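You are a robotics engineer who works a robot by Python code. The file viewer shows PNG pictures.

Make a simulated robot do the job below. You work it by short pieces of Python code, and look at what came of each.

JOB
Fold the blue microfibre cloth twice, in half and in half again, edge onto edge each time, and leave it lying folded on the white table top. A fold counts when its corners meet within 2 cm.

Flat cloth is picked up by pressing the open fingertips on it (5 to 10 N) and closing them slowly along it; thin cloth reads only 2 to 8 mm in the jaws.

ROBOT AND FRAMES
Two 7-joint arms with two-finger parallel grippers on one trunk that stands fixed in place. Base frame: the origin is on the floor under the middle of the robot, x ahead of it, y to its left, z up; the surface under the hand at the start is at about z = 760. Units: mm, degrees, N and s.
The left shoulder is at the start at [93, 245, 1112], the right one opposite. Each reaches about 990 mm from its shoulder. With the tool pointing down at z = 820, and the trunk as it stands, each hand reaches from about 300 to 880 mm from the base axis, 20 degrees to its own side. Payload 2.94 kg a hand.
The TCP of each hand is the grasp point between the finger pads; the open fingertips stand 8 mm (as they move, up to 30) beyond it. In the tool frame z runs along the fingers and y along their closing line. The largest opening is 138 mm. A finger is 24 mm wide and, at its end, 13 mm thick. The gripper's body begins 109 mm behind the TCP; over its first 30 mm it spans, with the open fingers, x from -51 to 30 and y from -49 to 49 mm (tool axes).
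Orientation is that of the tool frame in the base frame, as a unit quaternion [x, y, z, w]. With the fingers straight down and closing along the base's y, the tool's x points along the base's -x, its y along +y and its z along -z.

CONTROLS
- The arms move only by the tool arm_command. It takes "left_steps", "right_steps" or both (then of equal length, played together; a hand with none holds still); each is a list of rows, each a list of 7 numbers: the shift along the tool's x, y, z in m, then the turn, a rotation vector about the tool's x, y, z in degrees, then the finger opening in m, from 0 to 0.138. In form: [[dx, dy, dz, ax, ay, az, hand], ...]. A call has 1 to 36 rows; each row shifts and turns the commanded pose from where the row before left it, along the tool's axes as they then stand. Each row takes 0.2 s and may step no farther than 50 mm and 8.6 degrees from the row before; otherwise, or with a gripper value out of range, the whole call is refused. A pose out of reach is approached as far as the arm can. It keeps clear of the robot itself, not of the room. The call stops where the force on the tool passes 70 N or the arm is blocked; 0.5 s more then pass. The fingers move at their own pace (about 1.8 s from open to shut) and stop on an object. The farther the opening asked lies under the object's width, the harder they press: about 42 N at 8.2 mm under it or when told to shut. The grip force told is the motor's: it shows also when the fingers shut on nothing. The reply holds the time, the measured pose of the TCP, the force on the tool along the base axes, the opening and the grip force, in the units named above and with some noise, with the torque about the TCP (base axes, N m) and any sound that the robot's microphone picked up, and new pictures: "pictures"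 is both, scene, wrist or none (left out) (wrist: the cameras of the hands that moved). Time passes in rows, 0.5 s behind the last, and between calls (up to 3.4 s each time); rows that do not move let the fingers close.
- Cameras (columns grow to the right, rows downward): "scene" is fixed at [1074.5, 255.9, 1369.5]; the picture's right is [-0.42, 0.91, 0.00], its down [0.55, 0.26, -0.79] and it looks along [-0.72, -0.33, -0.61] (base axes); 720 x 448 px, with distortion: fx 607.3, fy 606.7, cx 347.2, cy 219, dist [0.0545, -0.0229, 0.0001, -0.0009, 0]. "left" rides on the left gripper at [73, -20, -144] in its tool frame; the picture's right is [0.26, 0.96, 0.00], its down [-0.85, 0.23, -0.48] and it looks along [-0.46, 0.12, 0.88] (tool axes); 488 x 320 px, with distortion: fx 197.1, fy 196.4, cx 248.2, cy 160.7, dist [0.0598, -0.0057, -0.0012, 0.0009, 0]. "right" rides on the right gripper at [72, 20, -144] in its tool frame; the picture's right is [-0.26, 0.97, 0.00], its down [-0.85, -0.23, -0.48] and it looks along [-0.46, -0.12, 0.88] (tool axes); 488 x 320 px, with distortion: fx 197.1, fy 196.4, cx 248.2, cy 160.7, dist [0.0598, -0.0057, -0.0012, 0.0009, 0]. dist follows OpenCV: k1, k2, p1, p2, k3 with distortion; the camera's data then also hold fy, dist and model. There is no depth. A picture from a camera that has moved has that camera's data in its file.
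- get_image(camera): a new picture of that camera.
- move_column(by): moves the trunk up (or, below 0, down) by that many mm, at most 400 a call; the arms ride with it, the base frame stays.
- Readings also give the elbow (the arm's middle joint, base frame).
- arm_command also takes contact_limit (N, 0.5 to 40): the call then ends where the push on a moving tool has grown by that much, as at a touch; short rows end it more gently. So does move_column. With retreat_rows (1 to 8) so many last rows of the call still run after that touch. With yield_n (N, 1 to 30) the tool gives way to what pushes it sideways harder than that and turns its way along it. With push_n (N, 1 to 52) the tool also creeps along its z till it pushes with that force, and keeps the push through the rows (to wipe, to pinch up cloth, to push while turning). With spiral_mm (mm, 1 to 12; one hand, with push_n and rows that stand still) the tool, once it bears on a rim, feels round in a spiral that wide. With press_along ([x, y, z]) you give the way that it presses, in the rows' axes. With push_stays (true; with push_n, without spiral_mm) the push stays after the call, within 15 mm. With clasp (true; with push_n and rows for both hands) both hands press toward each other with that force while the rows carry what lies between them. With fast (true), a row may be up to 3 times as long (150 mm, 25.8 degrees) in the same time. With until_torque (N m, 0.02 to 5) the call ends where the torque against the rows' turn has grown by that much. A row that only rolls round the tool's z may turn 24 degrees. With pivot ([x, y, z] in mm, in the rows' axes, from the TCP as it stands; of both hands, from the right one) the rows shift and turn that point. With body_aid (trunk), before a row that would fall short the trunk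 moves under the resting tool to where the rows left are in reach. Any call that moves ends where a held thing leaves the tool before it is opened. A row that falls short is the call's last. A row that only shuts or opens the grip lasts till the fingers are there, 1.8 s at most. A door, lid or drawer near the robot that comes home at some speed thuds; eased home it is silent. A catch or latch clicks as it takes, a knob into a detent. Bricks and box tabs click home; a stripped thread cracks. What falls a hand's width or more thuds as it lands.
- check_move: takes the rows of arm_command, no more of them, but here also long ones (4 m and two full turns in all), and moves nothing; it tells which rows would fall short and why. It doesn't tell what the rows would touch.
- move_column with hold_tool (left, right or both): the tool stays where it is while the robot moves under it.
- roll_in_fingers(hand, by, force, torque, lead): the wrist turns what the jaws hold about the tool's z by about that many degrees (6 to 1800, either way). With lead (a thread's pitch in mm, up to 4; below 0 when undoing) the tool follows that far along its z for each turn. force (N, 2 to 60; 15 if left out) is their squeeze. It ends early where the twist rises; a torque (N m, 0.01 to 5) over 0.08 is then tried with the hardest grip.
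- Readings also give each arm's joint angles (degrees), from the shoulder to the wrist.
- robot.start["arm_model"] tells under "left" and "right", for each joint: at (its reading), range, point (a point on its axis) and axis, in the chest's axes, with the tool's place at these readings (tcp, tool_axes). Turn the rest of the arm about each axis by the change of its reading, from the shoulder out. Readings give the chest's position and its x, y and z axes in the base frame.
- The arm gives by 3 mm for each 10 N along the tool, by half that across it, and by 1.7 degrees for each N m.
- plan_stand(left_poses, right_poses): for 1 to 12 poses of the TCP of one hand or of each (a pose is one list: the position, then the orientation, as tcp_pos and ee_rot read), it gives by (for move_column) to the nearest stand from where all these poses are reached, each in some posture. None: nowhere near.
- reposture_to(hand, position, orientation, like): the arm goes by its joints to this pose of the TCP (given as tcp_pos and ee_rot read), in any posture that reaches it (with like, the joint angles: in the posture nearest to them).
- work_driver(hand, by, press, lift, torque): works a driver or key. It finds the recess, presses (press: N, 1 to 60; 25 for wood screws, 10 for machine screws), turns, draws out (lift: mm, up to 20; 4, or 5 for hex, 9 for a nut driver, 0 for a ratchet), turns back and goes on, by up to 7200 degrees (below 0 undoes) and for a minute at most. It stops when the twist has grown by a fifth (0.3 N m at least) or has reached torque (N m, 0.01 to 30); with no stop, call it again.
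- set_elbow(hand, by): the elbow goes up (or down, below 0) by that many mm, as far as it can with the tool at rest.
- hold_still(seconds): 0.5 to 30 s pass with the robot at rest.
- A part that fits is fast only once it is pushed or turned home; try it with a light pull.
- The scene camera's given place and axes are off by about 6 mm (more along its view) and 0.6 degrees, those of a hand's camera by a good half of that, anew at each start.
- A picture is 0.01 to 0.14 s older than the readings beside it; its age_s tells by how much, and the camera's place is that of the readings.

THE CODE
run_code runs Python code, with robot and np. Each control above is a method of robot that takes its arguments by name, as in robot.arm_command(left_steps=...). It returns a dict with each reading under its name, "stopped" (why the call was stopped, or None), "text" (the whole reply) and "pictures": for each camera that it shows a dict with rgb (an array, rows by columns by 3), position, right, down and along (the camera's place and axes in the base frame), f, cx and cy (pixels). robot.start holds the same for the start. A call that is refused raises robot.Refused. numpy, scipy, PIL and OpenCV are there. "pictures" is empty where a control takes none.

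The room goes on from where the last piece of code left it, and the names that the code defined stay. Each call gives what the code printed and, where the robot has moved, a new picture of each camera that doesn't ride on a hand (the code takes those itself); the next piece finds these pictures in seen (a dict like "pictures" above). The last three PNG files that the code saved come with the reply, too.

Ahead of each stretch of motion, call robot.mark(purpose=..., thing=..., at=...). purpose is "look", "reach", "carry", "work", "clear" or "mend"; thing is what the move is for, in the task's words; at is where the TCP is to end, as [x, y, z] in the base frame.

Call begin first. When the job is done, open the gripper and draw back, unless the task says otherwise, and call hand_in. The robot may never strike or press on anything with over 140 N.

Request:
begin()

```text
The code runs in /workdir/runs/start0.
clock: 0.0
left_tcp_pos: [541.1, 309.1, 924.8]
left_ee_rot: [0.0, 1.0, 0.0, 0.0]
left_contact_force: [0.4, 0.0, -0.8]
left_torque: [-0.03, -0.01, 0.01]
left_finger_gap: 138.1
left_gripper_force: 0.1
left_joint angles: [69.4, 76.0, -46.2, 100.9, -87.5, 100.1, -139.4]
left_elbow: [304.4, 555.6, 1123.4]
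right_tcp_pos: [674.7, -251.0, 1001.8]
right_ee_rot: [0.0, 1.0, 0.0, 0.0]
right_contact_force: [0.3, -0.7, 0.6]
right_torque: [0.0, -0.02, 0.0]
right_finger_gap: 138.2
right_gripper_force: 0.2
right_joint angles: [84.0, 55.8, -45.1, 92.2, 90.6, -112.7, 53.9]
right_elbow: [406.8, -449.6, 1125.6]
trunk travel left (down, up): [-275.0, 459.0]
chest position: [51.6, 0.7, 1103.9]
chest axes: [[0.9898, 0.0, -0.1428], [0.0, 1.0, -0.0001], [0.1428, 0.0001, 0.9898]]
at 0 s; pictures: scene
```

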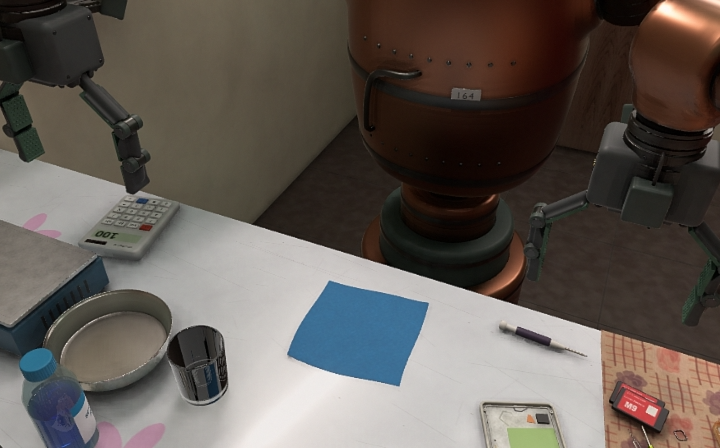

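```python
from PIL import Image
import cv2
print(robot.start.keys())
P={}
for c in ['scene','left','right']:
    r=robot.get_image(camera=c)
    p=r['pictures'][c]; P[c]=p
    print(c,{k:v for k,v in p.items() if k!='rgb'})
    im=Image.fromarray(p['rgb']); im=im.resize((im.width*2,im.height*2),Image.LANCZOS); im.save(c+'.png')
print(r['text'])
```

```text
dict_keys(['stopped', 'text', 'clock', 'left_tcp_pos', 'left_ee_rot', 'left_contact_force', 'left_torque', 'left_finger_gap', 'left_gripper_force', 'left_joint angles', 'left_elbow', 'right_tcp_pos', 'right_ee_rot', 'right_contact_force', 'right_torque', 'right_finger_gap', 'right_gripper_force', 'right_joint angles', 'right_elbow', 'trunk travel left (down, up)', 'chest position', 'chest axes', 'pictures', 'arm_model'])
scene {'position': array([1074.5,  255.9, 1369.5]), 'right': array([-0.4219,  0.9066,  0.    ]), 'down': array([ 0.5546,  0.2581, -0.791 ]), 'along': array([-0.7172, -0.3337, -0.6118]), 'f': 607.3, 'cx': 347.2, 'cy': 219.0, 'fy': 606.7, 'dist': array([ 0.0545, -0.0229,  0.0001, -0.0009,  0.    ]), 'model': 'radial', 'age_s': 0.097}
left {'position': array([ 468.9,  288.7, 1070. ]), 'right': array([-2.610e-01,  9.653e-01,  7.000e-04]), 'down': array([0.8491, 0.2292, 0.4758]), 'along': array([ 0.4592,  0.1248, -0.8795]), 'f': 197.1, 'cx': 248.2, 'cy': 160.7, 'fy': 196.4, 'dist': array([ 0.0598, -0.0057, -0.0012,  0.0009,  0.    ]), 'model': 'radial', 'age_s': 0.019}
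right {'position': array([ 601.1, -233.9, 1147.6]), 'right': array([ 2.619e-01,  9.650e-01, -6.000e-04]), 'down': array([ 0.8491, -0.2301,  0.4754]), 'along': array([ 0.4587, -0.125 , -0.8798]), 'f': 197.1, 'cx': 248.2, 'cy': 160.7, 'fy': 196.4, 'dist': array([ 0.0598, -0.0057, -0.0012,  0.0009,  0.    ]), 'model': 'radial', 'age_s': 0.021}
taken
at 0 s; pictures: scene.png, left.png, right.png
```

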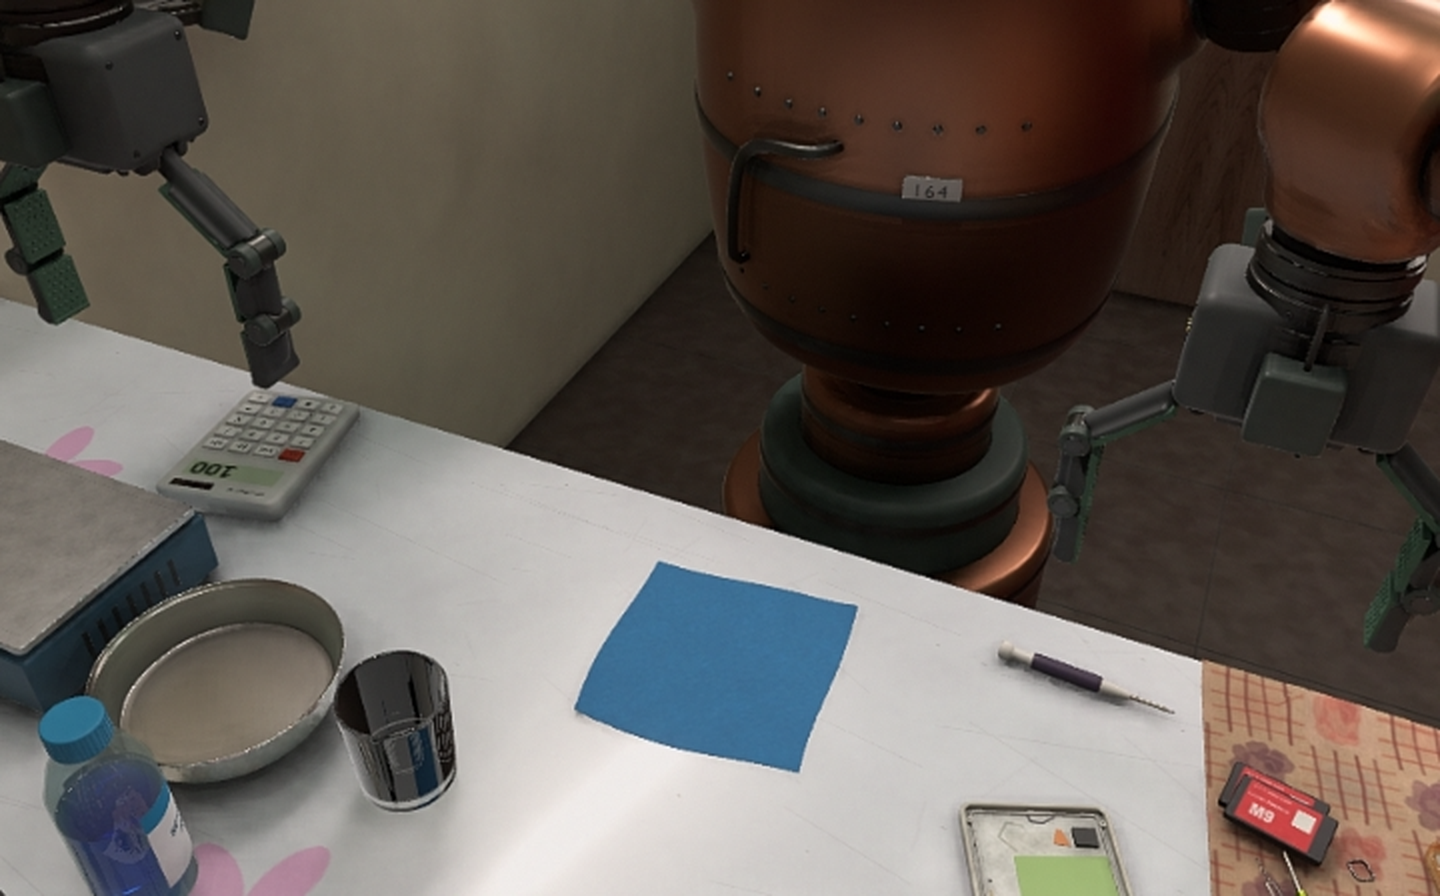

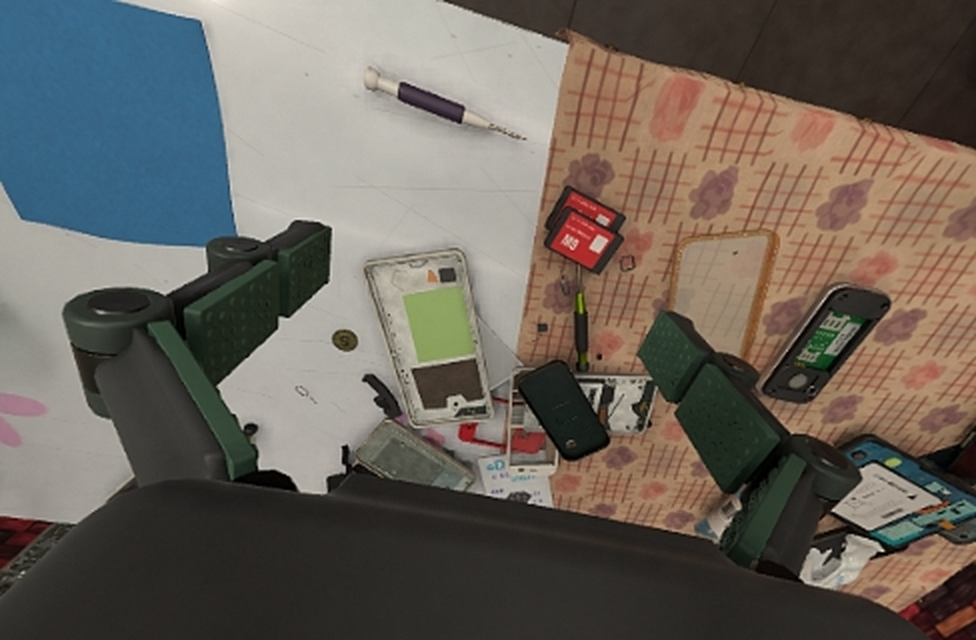

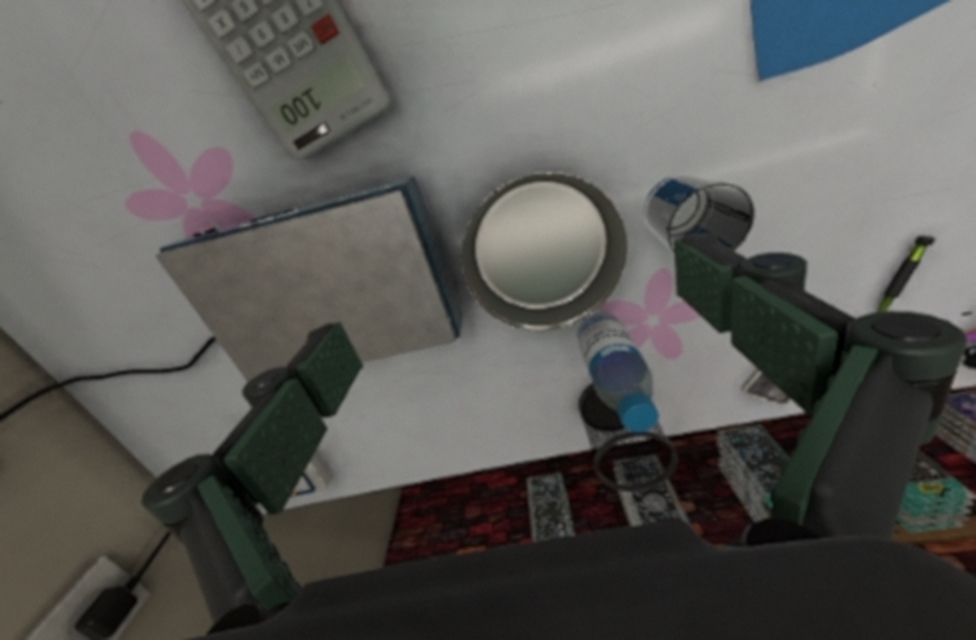

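```python
from scipy.spatial.transform import Rotation as Rot
def ray(p,uv):
    K=np.array([[p['f'],0,p['cx']],[0,p['fy'],p['cy']],[0,0,1]])
    n=cv2.undistortPoints(np.array(uv,float).reshape(-1,1,2),K,np.array(p['dist'])).reshape(-1,2)
    d=n[:,:1]*p['right']+n[:,1:]*p['down']+p['along']
    return d
def onz(p,uv,z=760):
    d=ray(p,uv); t=(z-p['position'][2])/d[:,2]
    return p['position']+d*t[:,None]
def proj(p,X):
    X=np.array(X,float).reshape(-1,3)-p['position']
    c=np.stack([X@p['right'],X@p['down'],X@p['along']],1)
    K=np.array([[p['f'],0,p['cx']],[0,p['fy'],p['cy']],[0,0,1]])
    return cv2.projectPoints(c,np.zeros(3),np.zeros(3),K,np.array(p['dist']))[0].reshape(-1,2)
def tri(pairs):
    A=np.zeros((3,3));b=np.zeros(3)
    for p,uv in pairs:
        d=ray(p,[uv])[0];d/=np.linalg.norm(d);M=np.eye(3)-np.outer(d,d);A+=M;b+=M@p['position']
    X=np.linalg.solve(A,b)
    return X,[np.round(proj(p,X)[0]-uv,1) for p,uv in pairs]
np.set_printoptions(precision=1,suppress=True)
def bluemask(rgb):
    a=rgb.astype(float)
    m=((a[...,2]-a[...,0])>0.35*a[...,2])&(a[...,2]>30)&(a[...,1]>a[...,0])
    return m
s=P['scene']
sc=np.array([[659,561],[858,605],[799,773],[575,709]])/2-0.25
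print(onz(s,sc))
l=P['left']
print(onz(l,np.array([[201,20],[236,247],[21,217]])/2-.25))
print(onz(P['right'],np.array([[759,81]])/2-.25))
print(tri([(s,sc[1]),(l,np.array([201,20])/2-.25)]))
print(tri([(s,sc[3]),(l,np.array([21,217])/2-.25),(P['right'],np.array([759,81])/2-.25)]))
print('glass base',onz(s,np.array([[405,785]])/2),'top',onz(s,np.array([[393,700]])/2,850))
print('table edge',onz(s,np.array([[510,450],[1040,612],[1200,660]])/2))
print('driver',onz(s,np.array([[1000,650],[1172,712]])/2))
print('phone',onz(s,np.array([[962,805],[1110,808]])/2))
def topview(p,z=760,x0=300,x1=800,y0=-250,y1=350,sc=2):
    xs=np.arange(x1,x0,-1/sc);ys=np.arange(y1,y0,-1/sc)
    X,Y=np.meshgrid(xs,ys,indexing='ij')
    uv=proj(p,np.stack([X.ravel(),Y.ravel(),np.full(X.size,z)],1)).reshape(X.shape+(2,)).astype(np.float32)
    im=cv2.remap(p['rgb'],uv[...,0],uv[...,1],cv2.INTER_CUBIC)
    im=np.ascontiguousarray(im)
    for x in range(int(np.ceil(x0/50)*50),x1,50):
        r=int((x1-x)*sc);cv2.line(im,(0,r),(12,r),(255,0,0),1);cv2.putText(im,str(x),(14,r+4),0,0.4,(255,0,0),1)
        for y in range(int(np.ceil(y0/50)*50),y1,50):
            cv2.drawMarker(im,(int((y1-y)*sc),r),(255,60,0),cv2.MARKER_CROSS,5,1)
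    for y in range(int(np.ceil(y0/50)*50),y1,50):
        c=int((y1-y)*sc);cv2.line(im,(c,0),(c,12),(255,0,0),1);cv2.putText(im,str(y),(c-10,24),0,0.4,(255,0,0),1)
    return im
Image.fromarray(topview(s)).save('top.png')
print(robot.start['arm_model'])
```

```text
[[502.7 -38.8 760. ]
 [483.9 106.3 760. ]
 [632.6 119.6 760. ]
 [646.9 -27.  760. ]]
[[476.  104.4 760. ]
 [619.5 115.4 760. ]
 [637.6 -29.2 760. ]]
[[643.7 -25.3 760. ]]
(array([476.7, 103. , 754. ]), [array([-0.9, -1.1]), array([2. , 1.2])])
(array([642.2, -28. , 758.8]), [array([ 1.2, -2.3]), array([2.8, 3.1]), array([-2.3, -0.3])])
glass base [[739.2 -90.1 760. ]] top [[746.  -77.7 850. ]]
table edge [[ 437.3 -205.   760. ]
 [ 437.3  222.2  760. ]
 [ 436.3  326.2  760. ]]
driver [[483.6 205.8 760. ]
 [489.1 315.7 760. ]]
phone [[613.1 214.5 760. ]
 [578.1 292.9 760. ]]
{'left': {'at': [69.35, 75.96, -46.16, 100.92, -87.54, 100.14, -139.39], 'range': [[-66.0, 170.0], [-23.0, 147.0], [-147.0, 147.0], [2.0, 144.0], [-164.0, 164.0], [-115.0, 115.0], [-172.0, 172.0]], 'point': [[19.5, 174.8, 0.1], [40.0, 244.6, 13.6], [94.4, 342.4, 22.4], [247.6, 555.3, 52.5], [346.6, 508.7, 87.8], [472.4, 308.4, 147.7], [480.3, 308.4, 93.3]], 'axis': [[0.0001, -0.9553, -0.2956], [0.3523, -0.2766, 0.8941], [-0.4851, -0.871, -0.0783], [0.3003, -0.0817, -0.9503], [-0.7146, 0.6407, -0.2809], [0.6441, 0.7593, 0.0931], [-0.1428, -0.0002, 0.9897]], 'slides': [False, False, False, False, False, False, False], 'tcp': [509.1, 308.5, -106.6], 'tool_axes': [[-0.9897, -0.0001, -0.1428], [-0.0001, 1.0, 0.0002], [0.1428, 0.0002, -0.9897]]}, 'right': {'at': [84.03, 55.81, -45.11, 92.23, 90.63, -112.67, 53.94], 'range': [[-66.0, 170.0], [-23.0, 147.0], [-147.0, 147.0], [2.0, 144.0], [-164.0, 164.0], [-115.0, 115.0], [-172.0, 172.0]], 'point':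 [[19.5, -175.0, 0.1], [41.3, -243.2, 18.8], [128.5, -312.9, 30.8], [348.4, -452.5, 73.6], [427.0, -388.8, 128.3], [592.8, -251.9, 243.6], [600.6, -251.9, 189.2]], 'axis': [[-0.0001, -0.9554, 0.2954], [-0.1036, -0.2938, -0.9502], [0.777, -0.6203, 0.1071], [-0.3648, -0.3051, 0.8797], [0.4824, 0.7462, 0.4588], [0.8003, -0.5884, 0.1153], [0.1425, -0.0001, -0.9898]], 'slides': [False, False, False, False, False, False, False], 'tcp': [629.4, -252.0, -10.7], 'tool_axes': [[-0.9898, -0.0003, -0.1425], [-0.0002, 1.0, -0.0002], [0.1425, -0.0001, -0.9898]]}}
at 0 s; pictures: top.png
```

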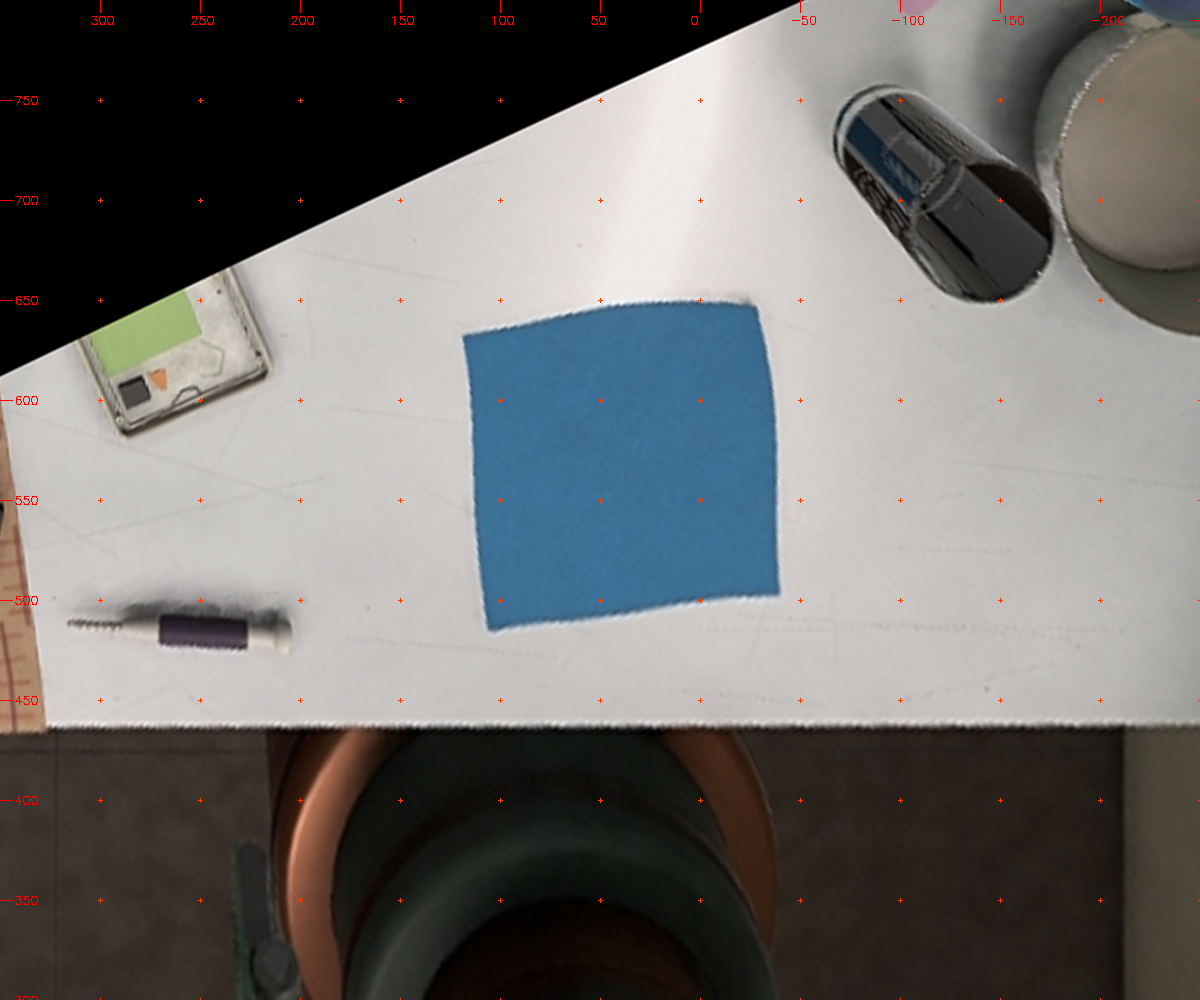

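```python
def avgimg(c,n=6):
    ps=[robot.get_image(camera=c)['pictures'][c] for _ in range(n)]
    p=dict(ps[-1]); p['rgb']=np.mean([q['rgb'].astype(float) for q in ps],0).round().astype(np.uint8)
    for k in ['position','right','down','along']: p[k]=np.mean([q[k] for q in ps],0)
    return p
def crop(p,box,k,name,gain=1):
    a=np.clip(p['rgb'].astype(float)*gain,0,255).astype(np.uint8)
    im=Image.fromarray(a).crop(box); im=im.resize((im.width*k,im.height*k),Image.BICUBIC); im.save(name)
S0=avgimg('scene');L0=avgimg('left');R0=avgimg('right')
crop(S0,(275,270,445,400),7,'a.png',1.2);crop(L0,(0,0,140,135),7,'b.png',1.3)
print('bottle cap',tri([(s,np.array([76,724])/2),(P['right'],np.array([638,413])/2)]))
print('glass top',tri([(s,np.array([393,700])/2),(P['right'],np.array([716,218])/2)]))
print('driver tip',tri([(s,np.array([1172,712])/2-.25),(l,np.array([526,139])/2-.25)]))
print('C',tri([(s,sc[2]),(l,np.array([236,247])/2-.25)]))
print('calc red',tri([(s,np.array([291,456])/2-.25),(P['right'],np.array([325,30])/2-.25)]))
def frame(xhead,tilt=0,lean=0,fold=None):
    # tool down, tool x at heading xhead
    a=np.radians(xhead); x=np.array([np.cos(a),np.sin(a),0]); z=np.array([0,0,-1.]); y=np.cross(z,x)
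    return Rot.from_matrix(np.stack([x,y,z],1))
for hl in (95,-85):
    print(hl,robot.plan_stand(left_poses=[[612,103,790]+list(frame(hl).as_quat())],right_poses=[[626,-17,790]+list(frame(-85).as_quat())])['text'])
```

```text
bottle cap (array([ 848.5, -179.7,  893.1]), [array([0.5, 0. ]), array([-0.1,  0.2])])
glass top (array([727.4, -89.8, 826.2]), [array([ 4.2, -1.3]), array([-2.2,  2.7])])
driver tip (array([483.4, 315.2, 754.4]), [array([-0.6, -0.2]), array([0.5, 0.2])])
C (array([624.1, 114.1, 750.9]), [array([-2. , -2.1]), array([2.6, 0.8])])
calc red (array([ 522.6, -349.8,  768. ]), [array([ 1.8, -0.3]), array([-0.5,  1.9])])
95 by: 0.0
-85 by: 0.0
at 0 s; pictures: scene, a.png, b.png
```

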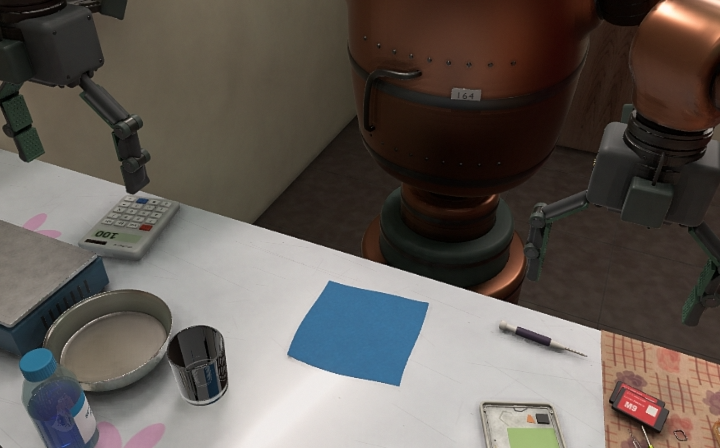

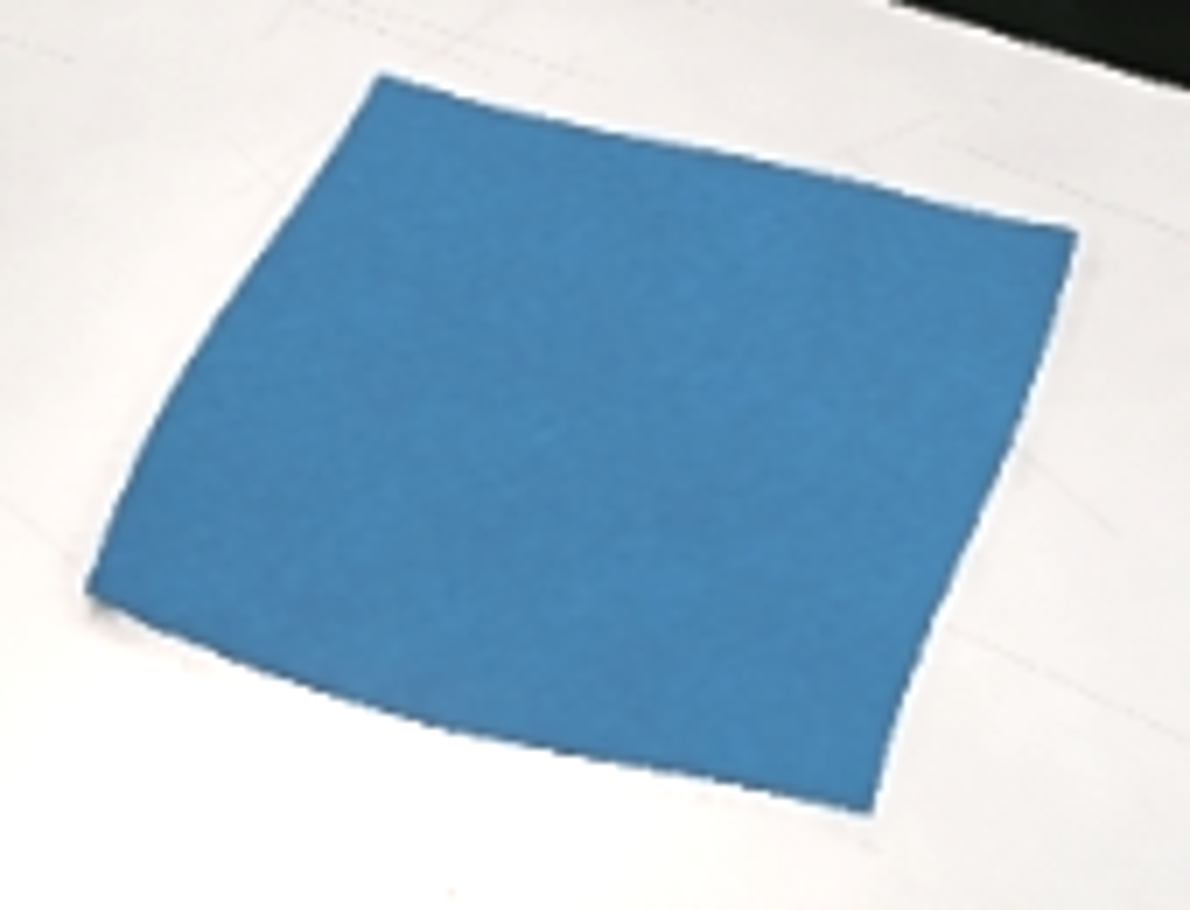

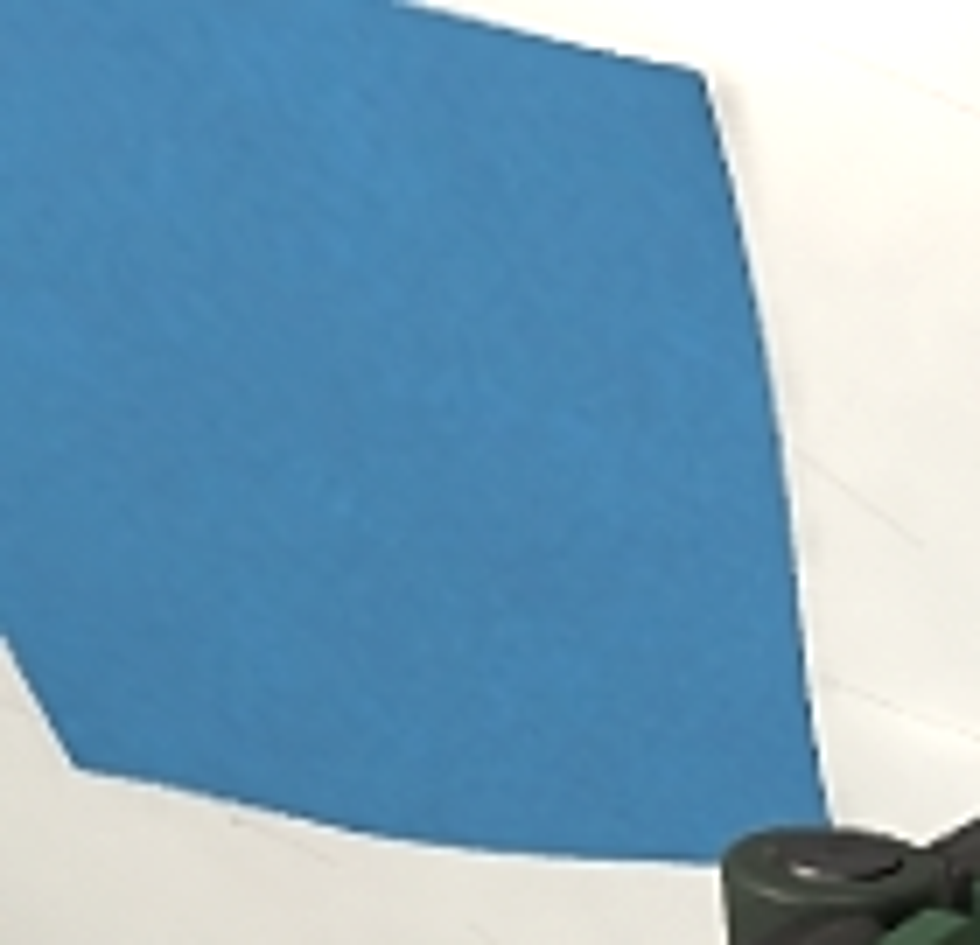

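```python
from scipy.spatial.transform import Slerp
last=robot.start
def pose(r,h): return np.array(r[h+'_tcp_pos'],float),Rot.from_quat(r[h+'_ee_rot'])
def rows_from(p0,R0,poses,gaps):
    rows=[];p,R=np.array(p0,float),R0
    for (q,Q),g in zip(poses,gaps):
        d=R.inv().apply(np.array(q)-p)/1000; a=(R.inv()*Q).as_rotvec(degrees=True)
        rows.append([float(v) for v in d]+[float(v) for v in a]+[float(g)/1000]); p,R=np.array(q,float),Q
    return rows
def ori(head,tilt=0,lean=0,e=(-1,0,0)):
    # tool down with x at heading; tilt: body leans toward horizontal direction e; lean: body leans toward e rotated -90deg
    e=np.array(e,float);e/=np.linalg.norm(e); up=np.array([0,0,1.]); n=np.cross(e,up)
    R=frame(head)
    R=Rot.from_rotvec(np.cross(up,n)*np.radians(lean))*R
    R=Rot.from_rotvec(np.cross(up,e)*np.radians(tilt))*R
    return R
def interp(p0,R0,p1,R1,n,spin=None):
    out=[]
    if spin is None:
        sl=Slerp([0,1],Rot.concatenate([R0,R1]))
        for t in np.arange(1,n+1)/n: out.append((p0+(p1-p0)*t,sl(t)))
    else:
        Rs=Rot.from_euler('z',spin,degrees=True)
        res=(R1*(Rs*R0).inv()).as_rotvec()
        for t in np.arange(1,n+1)/n: out.append((p0+(p1-p0)*t,Rot.from_rotvec(res*t)*Rot.from_euler('z',spin*t,degrees=True)*R0))
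    return out
pl,Rl=pose(last,'left');pr,Rr=pose(last,'right')
e1=np.array([-np.cos(np.radians(6)),-np.sin(np.radians(6)),0])
TIP=29
def tcp(tip,R): return np.array(tip,float)-R.apply([0,0,TIP])
for hl,spin in ((96,276),(96,-84),(-84,96)):
  for lean in (0,6,12):
    RL=ori(hl,0,lean,e1);RR=ori(-84,0,-lean,e1)
    a=interp(pl,Rl,tcp([612,102,757],RL),RL,6,spin);b=interp(pr,Rr,tcp([626,-17,757],RR),RR,6,96)
    r=robot.check_move(left_steps=rows_from(pl,Rl,a,[30]*6),right_steps=rows_from(pr,Rr,b,[30]*6))
    print(hl,spin,lean,RL.apply([0,0,1]),r['text'])
```

```text
96 276 0 [ 0.  0. -1.] every row is in reach
96 276 6 [ 0.  -0.1 -1. ] every row is in reach
96 276 12 [ 0.  -0.2 -1. ] every row is in reach
96 -84 0 [ 0.  0. -1.] left hand would fall short: row 4, 5, 6 (row 4: joint 7 at its end (1 is at the shoulder); short by 42.0 mm and 14.0 degrees; another posture of the arm reaches the last pose; with body_aid the robot looks for a place from which the rows are in reach)
96 -84 6 [ 0.  -0.1 -1. ] left hand would fall short: row 3, 4, 5, 6 (row 3: joint 7 at its end (1 is at the shoulder); short by 4.0 mm and 2.0 degrees; another posture of the arm reaches the last pose; with body_aid the robot looks for a place from which the rows are in reach)
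96 -84 12 [ 0.  -0.2 -1. ] left hand would fall short: row 3, 4, 5, 6 (row 3: joint 7 at its end (1 is at the shoulder); short by 9.0 mm and 3.0 degrees; another posture of the arm reaches the last pose; with body_aid the robot looks for a place from which the rows are in reach)
-84 96 0 [ 0.  0. -1.] every row is in reach
-84 96 6 [ 0.  -0.1 -1. ] every row is in reach
-84 96 12 [ 0.  -0.2 -1. ] every row is in reach
at 0 s; pictures: scene
```

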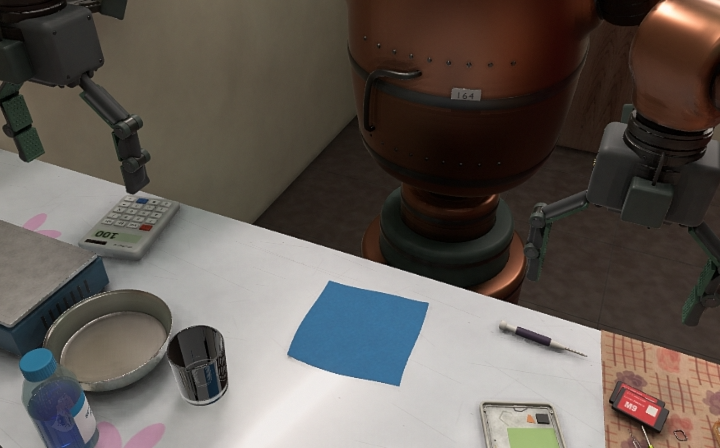

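```python
for hl,spin in ((96,276),(-84,96)):
  for sep in (110,90,60,20):
    RL=ori(hl,0,0,e1);RR=ori(-84,0,0,e1)
    a=interp(pl,Rl,tcp([612,42+sep/2,757],RL),RL,6,spin);b=interp(pr,Rr,tcp([626,42-sep/2,757],RR),RR,6,96)
    r=robot.check_move(left_steps=rows_from(pl,Rl,a,[30]*6),right_steps=rows_from(pr,Rr,b,[30]*6))
    print(hl,sep,r['text'][:300])
for hl,spin in ((96,276),(-84,96)):
  for T in (30,45,60):
    RL=ori(hl,0,0,e1);RR=ori(-84,0,0,e1)
    a=interp(pl,Rl,tcp([612,102,757],RL),RL,6,spin);b=interp(pr,Rr,tcp([626,-17,757],RR),RR,6,96)
    for t in np.linspace(0,1,7)[1:]:
        d=e1*62*(1-np.cos(np.pi*t))+np.array([0,0,55*np.sin(np.pi*t)+10*t])
        RL=ori(hl,T*t,0,e1);RR=ori(-84,T*t,0,e1)
        a.append((tcp(np.array([612,102,757])+d,RL),RL));b.append((tcp(np.array([626,-17,757])+d,RR),RR))
    r=robot.check_move(left_steps=rows_from(pl,Rl,a,[30]*12),right_steps=rows_from(pr,Rr,b,[30]*12))
    print(hl,T,r['text'][:400])
crop(S0,(500,80,720,340),4,'a.png',1.8);crop(S0,(0,0,200,210),4,'b.png',1.8)
```

```text
96 110 every row is in reach
96 90 every row is in reach
96 60 every row is in reach
96 20 left hand would fall short: row 6 (row 6: the arm would meet the other arm; short by 40.0 mm and 37.0 degrees; another posture of the arm reaches the last pose; with body_aid the robot looks for a place from which the rows are in reach)
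right hand would fall short: row 6 (row 6: the arm would meet t
-84 110 every row is in reach
-84 90 every row is in reach
-84 60 left hand would fall short: row 6 (row 6: the arm would meet the other arm; short by 13.0 mm and 5.0 degrees; another posture of the arm reaches the last pose; with body_aid the robot looks for a place from which the rows are in reach)
right hand would fall short: row 6 (row 6: the arm would meet th
-84 20 left hand would fall short: row 6 (row 6: the arm would meet the other arm; short by 48.0 mm and 15.0 degrees; another posture of the arm reaches the last pose; with body_aid the robot looks for a place from which the rows are in reach)
right hand would fall short: row 6 (row 6: the arm would meet t
96 30 every row is in reach
96 45 left hand would fall short: row 11, 12 (row 11: joint 6, 7 at its end (1 is at the shoulder); short by 10.0 mm and 2.0 degrees; another posture of the arm reaches the last pose; with body_aid the robot looks for a place from which the rows are in reach)
96 60 left hand would fall short: row 11, 12 (row 11: joint 6, 7 at its end (1 is at the shoulder); short by 26.0 mm and 8.0 degrees; another posture of the arm reaches the last pose; with body_aid the robot looks for a place from which the rows are in reach)
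-84 30 every row is in reach
-84 45 every row is in reach
-84 60 every row is in reach
at 0 s; pictures: scene, a.png, b.png
```

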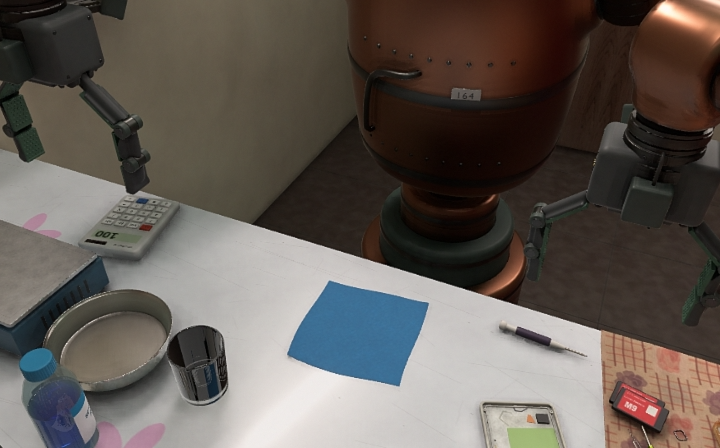

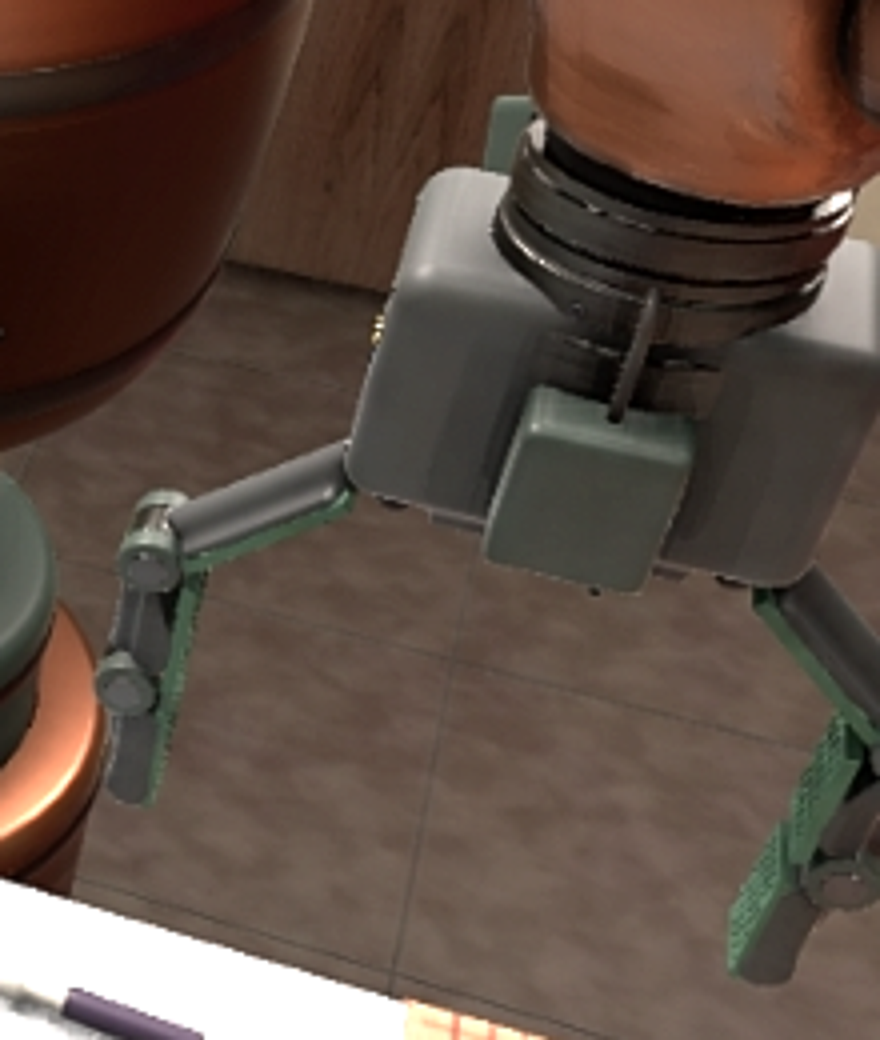

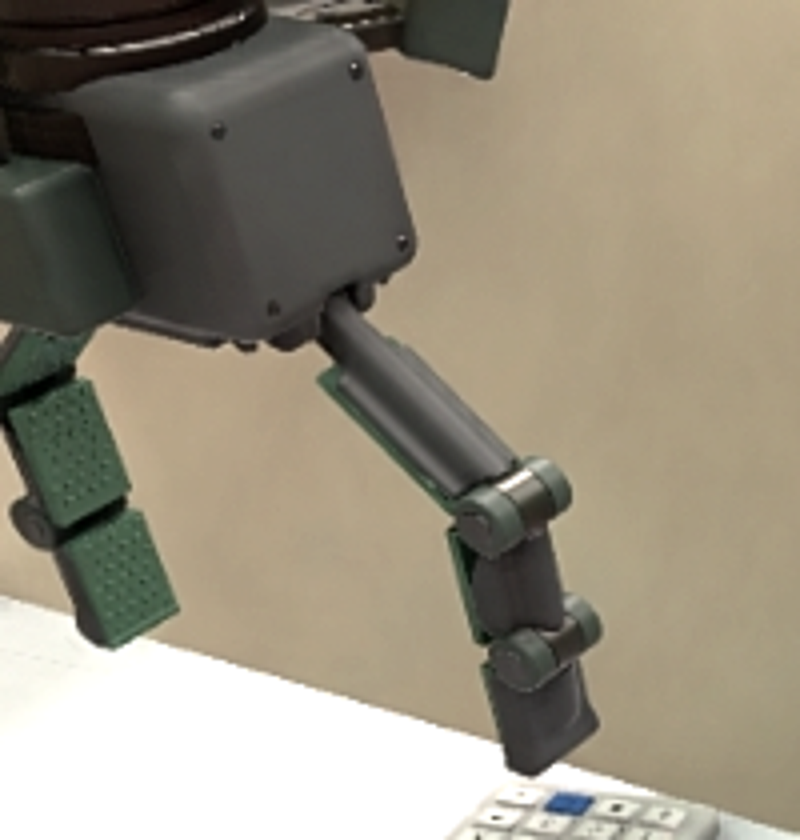

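```python
def overlay(p,box,k,name,pts,gain=1.8):
    a=np.clip(p['rgb'].astype(float)*gain,0,255).astype(np.uint8)
    im=Image.fromarray(a).crop(box); im=np.array(im.resize((im.width*k,im.height*k),Image.BICUBIC))
    for lab,X in pts:
        u=(proj(p,X)[0]+0.5-np.array(box[:2]))*k
        cv2.drawMarker(im,(int(u[0]),int(u[1])),(255,0,0),cv2.MARKER_CROSS,9,1);cv2.putText(im,lab,(int(u[0])+4,int(u[1])-4),0,0.4,(255,255,0),1)
    Image.fromarray(im).save(name)
def tp(h,r,v):
    p,R=pose(r,h);return p+R.apply(v)
pts=[(str(v),tp('right',last,v)) for v in [(72,20,-144),(72,40,-144),(100,40,-144),(30,49,-109),(-30,49,-109),(-51,18,-109),(0,69,8),(0,-69,8)]]
overlay(S0,(0,0,200,210),5,'a.png',pts)
pts=[(str(v),tp('left',last,v)) for v in [(73,-20,-144),(73,-40,-170),(100,-40,-160),(-30,49,-109),(-30,-49,-109),(-51,18,-109),(-51,-18,-109),(-51,-18,-145),(0,69,8),(0,-69,8)]]
overlay(S0,(500,80,720,340),4,'b.png',pts)
```

```text
at 0 s; pictures: a.png, b.png
```

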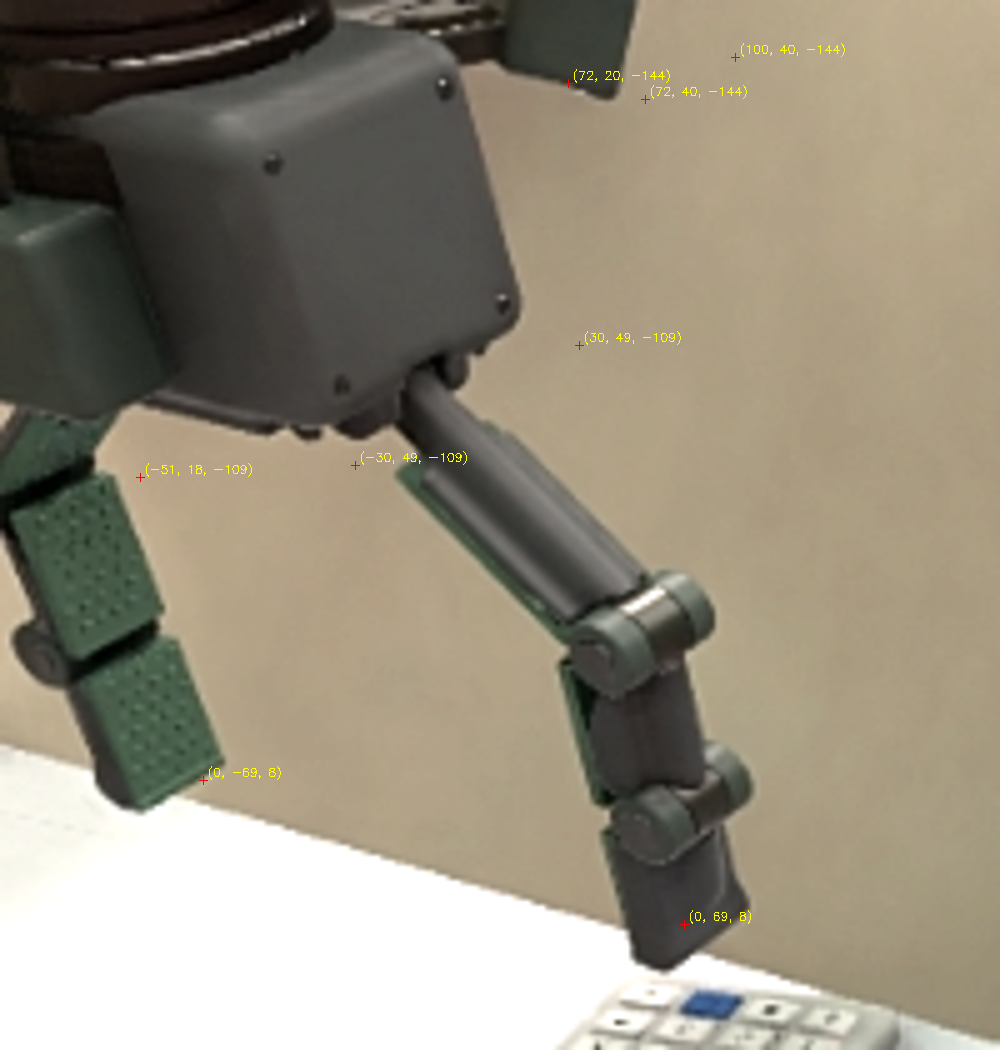

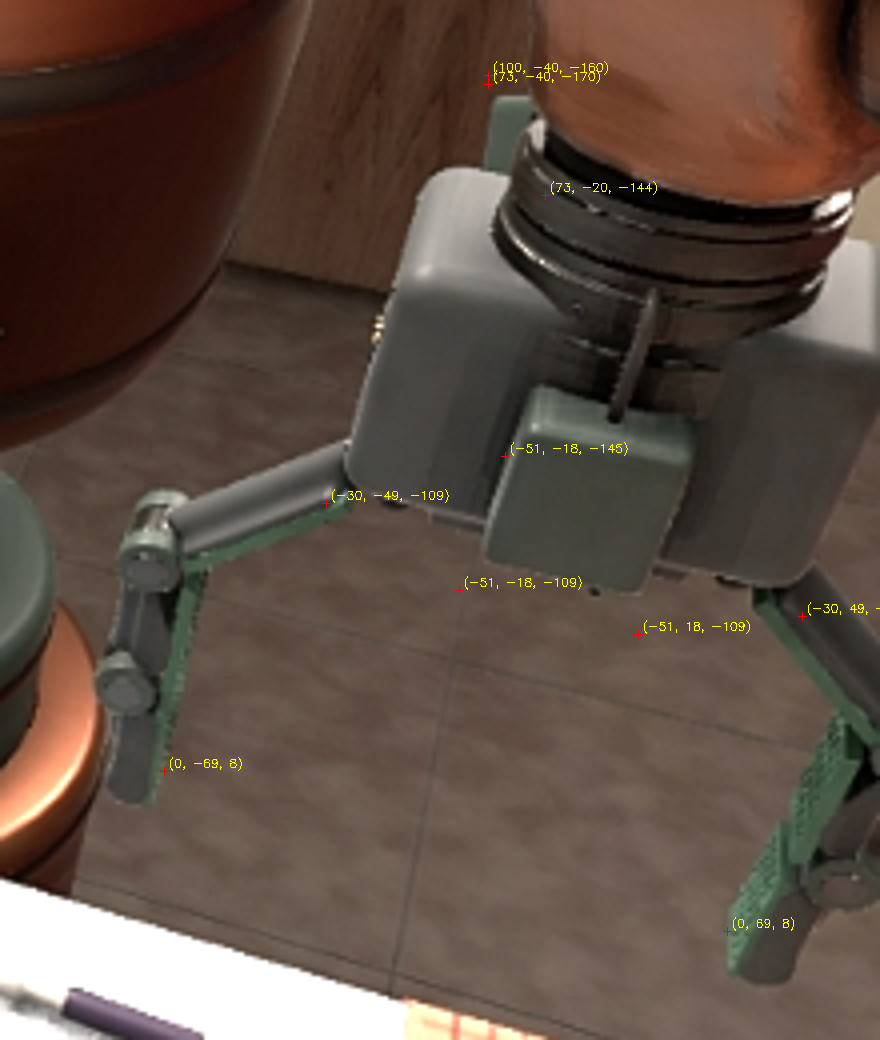

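```python
e1=np.array([-np.cos(np.radians(6)),-np.sin(np.radians(6)),0]); n1=np.cross(e1,[0,0,1.])  # n1: toward left
LEAN=7.5
RL=ori(-84,0,LEAN,e1);RR=ori(-84,0,-LEAN,e1)
tipL=np.array([606,98.,755]);tipR=np.array([622,-16.,755])
hL=tcp(tipL,RL)-RL.apply([0,0,45]);hR=tcp(tipR,RR)-RR.apply([0,0,45])
def sm(t): return t*t*(3-2*t)
def approach(p0,R0,p1,R1,n,spin,zpow=1.6):
    Rs=Rot.from_euler('z',spin,degrees=True);res=(R1*(Rs*R0).inv()).as_rotvec();out=[]
    for t in np.arange(1,n+1)/n:
        u=0.45*t+0.55*sm(t); v=sm(t**zpow)
        p=p0+(p1-p0)*np.array([u,u,v])
        out.append((p,Rot.from_rotvec(res*u)*Rot.from_euler('z',spin*u,degrees=True)*R0))
    return out
N=16
a=approach(pl,Rl,hL,RL,N,96,1.3);b=approach(pr,Rr,hR,RR,N,96,1.3)
G=34
ra=rows_from(pl,Rl,a,[G]*N);rb=rows_from(pr,Rr,b,[G]*N)
print(max(np.linalg.norm(r[3:6]) for r in ra+rb),max(np.linalg.norm(r[:3]) for r in ra+rb))
for (p,R),(q,Q) in zip(a,b): print(p,q,np.round(np.linalg.norm(p+R.apply([85,-22,-155])-q-Q.apply([-40,0,-145]))))
c=robot.check_move(left_steps=ra,right_steps=rb);print(c['text'])
if 'every row' in c['text']:
    robot.mark(purpose='reach',thing='far corners of the blue microfibre cloth',at=[float(v) for v in hL])
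    last=robot.arm_command(left_steps=ra,right_steps=rb)
    print(last['text'])
    cmd={'left':a[-1],'right':b[-1]}
    L1=avgimg('left',4);R1=avgimg('right',4);S1=avgimg('scene',4)
    crop(L1,(0,0,488,320),3,'a.png',1.2);crop(R1,(0,0,488,320),3,'b.png',1.4);crop(S1,(150,60,550,420),3,'c.png',1.3)
```

```text
7.647416385259122 0.025480013986123186
[543.3 302.2 924.6] [ 672.9 -243.3 1001.4] 580.0
[546.2 293.  923.6] [ 670.6 -233.   999.6] 553.0
[549.7 281.9 921.4] [ 667.7 -220.5  995.6] 519.0
[553.8 269.1 917.8] [ 664.4 -206.3  989.2] 480.0
[558.2 255.1 912.8] [ 660.8 -190.6  980.2] 438.0
[563.  240.  906.4] [ 657.  -173.7  968.7] 393.0
[568.  224.4 898.8] [ 653.  -156.2  955. ] 346.0
[573.  208.4 890. ] [ 648.9 -138.3  939.2] 299.0
[578.1 192.4 880.4] [ 644.7 -120.4  922. ] 253.0
[583.1 176.7 870.4] [ 640.7 -102.9  904. ] 209.0
[587.9 161.6 860.3] [636.9 -86.1 885.8] 169.0
[592.3 147.6 850.7] [633.3 -70.3 868.5] 133.0
[596.4 134.8 842. ] [630.  -56.1 852.9] 103.0
[599.9 123.7 834.9] [627.1 -43.6 840.2] 80.0
[602.8 114.5 830.1] [624.8 -33.3 831.6] 64.0
[605.  107.6 828.4] [623.  -25.6 828.4] 55.0
every row is in reach
clock: 3.9
left_tcp_pos: [604.8, 107.6, 829.4]
left_ee_rot: [0.741, -0.668, 0.048, 0.043]
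left_contact_force: [-0.3, 0.9, 0.1]
left_torque: [-0.02, -0.01, 0.02]
left_finger_gap: 34.1
left_gripper_force: 0.0
left_joint angles: [72.7, 47.5, -53.0, 88.0, -98.7, 91.8, -32.5]
left_elbow: [412.2, 428.9, 1036.6]
right_tcp_pos: [620.8, -26.2, 830.0]
right_ee_rot: [0.741, -0.669, -0.047, -0.045]
right_contact_force: [0.0, 0.6, -0.4]
right_torque: [0.03, 0.03, 0.02]
right_finger_gap: 34.5
right_gripper_force: 0.1
right_joint angles: [81.4, 40.2, -64.3, 101.1, 84.7, -87.7, -20.0]
right_elbow: [443.6, -369.3, 1064.0]
left joints allow a turn about the tool's z of: [140.0, -210.0]
right joints allow a turn about the tool's z of: [200.0, -150.0]
trunk travel left (down, up): [-275.0, 459.0]
chest position: [51.6, 0.6, 1104.0]
chest axes: [[0.9898, 0.0, -0.1427], [0.0, 1.0, 0.0], [0.1427, 0.0, 0.9898]]
at 4 s; pictures: scene, a.png, b.png, c.png
```

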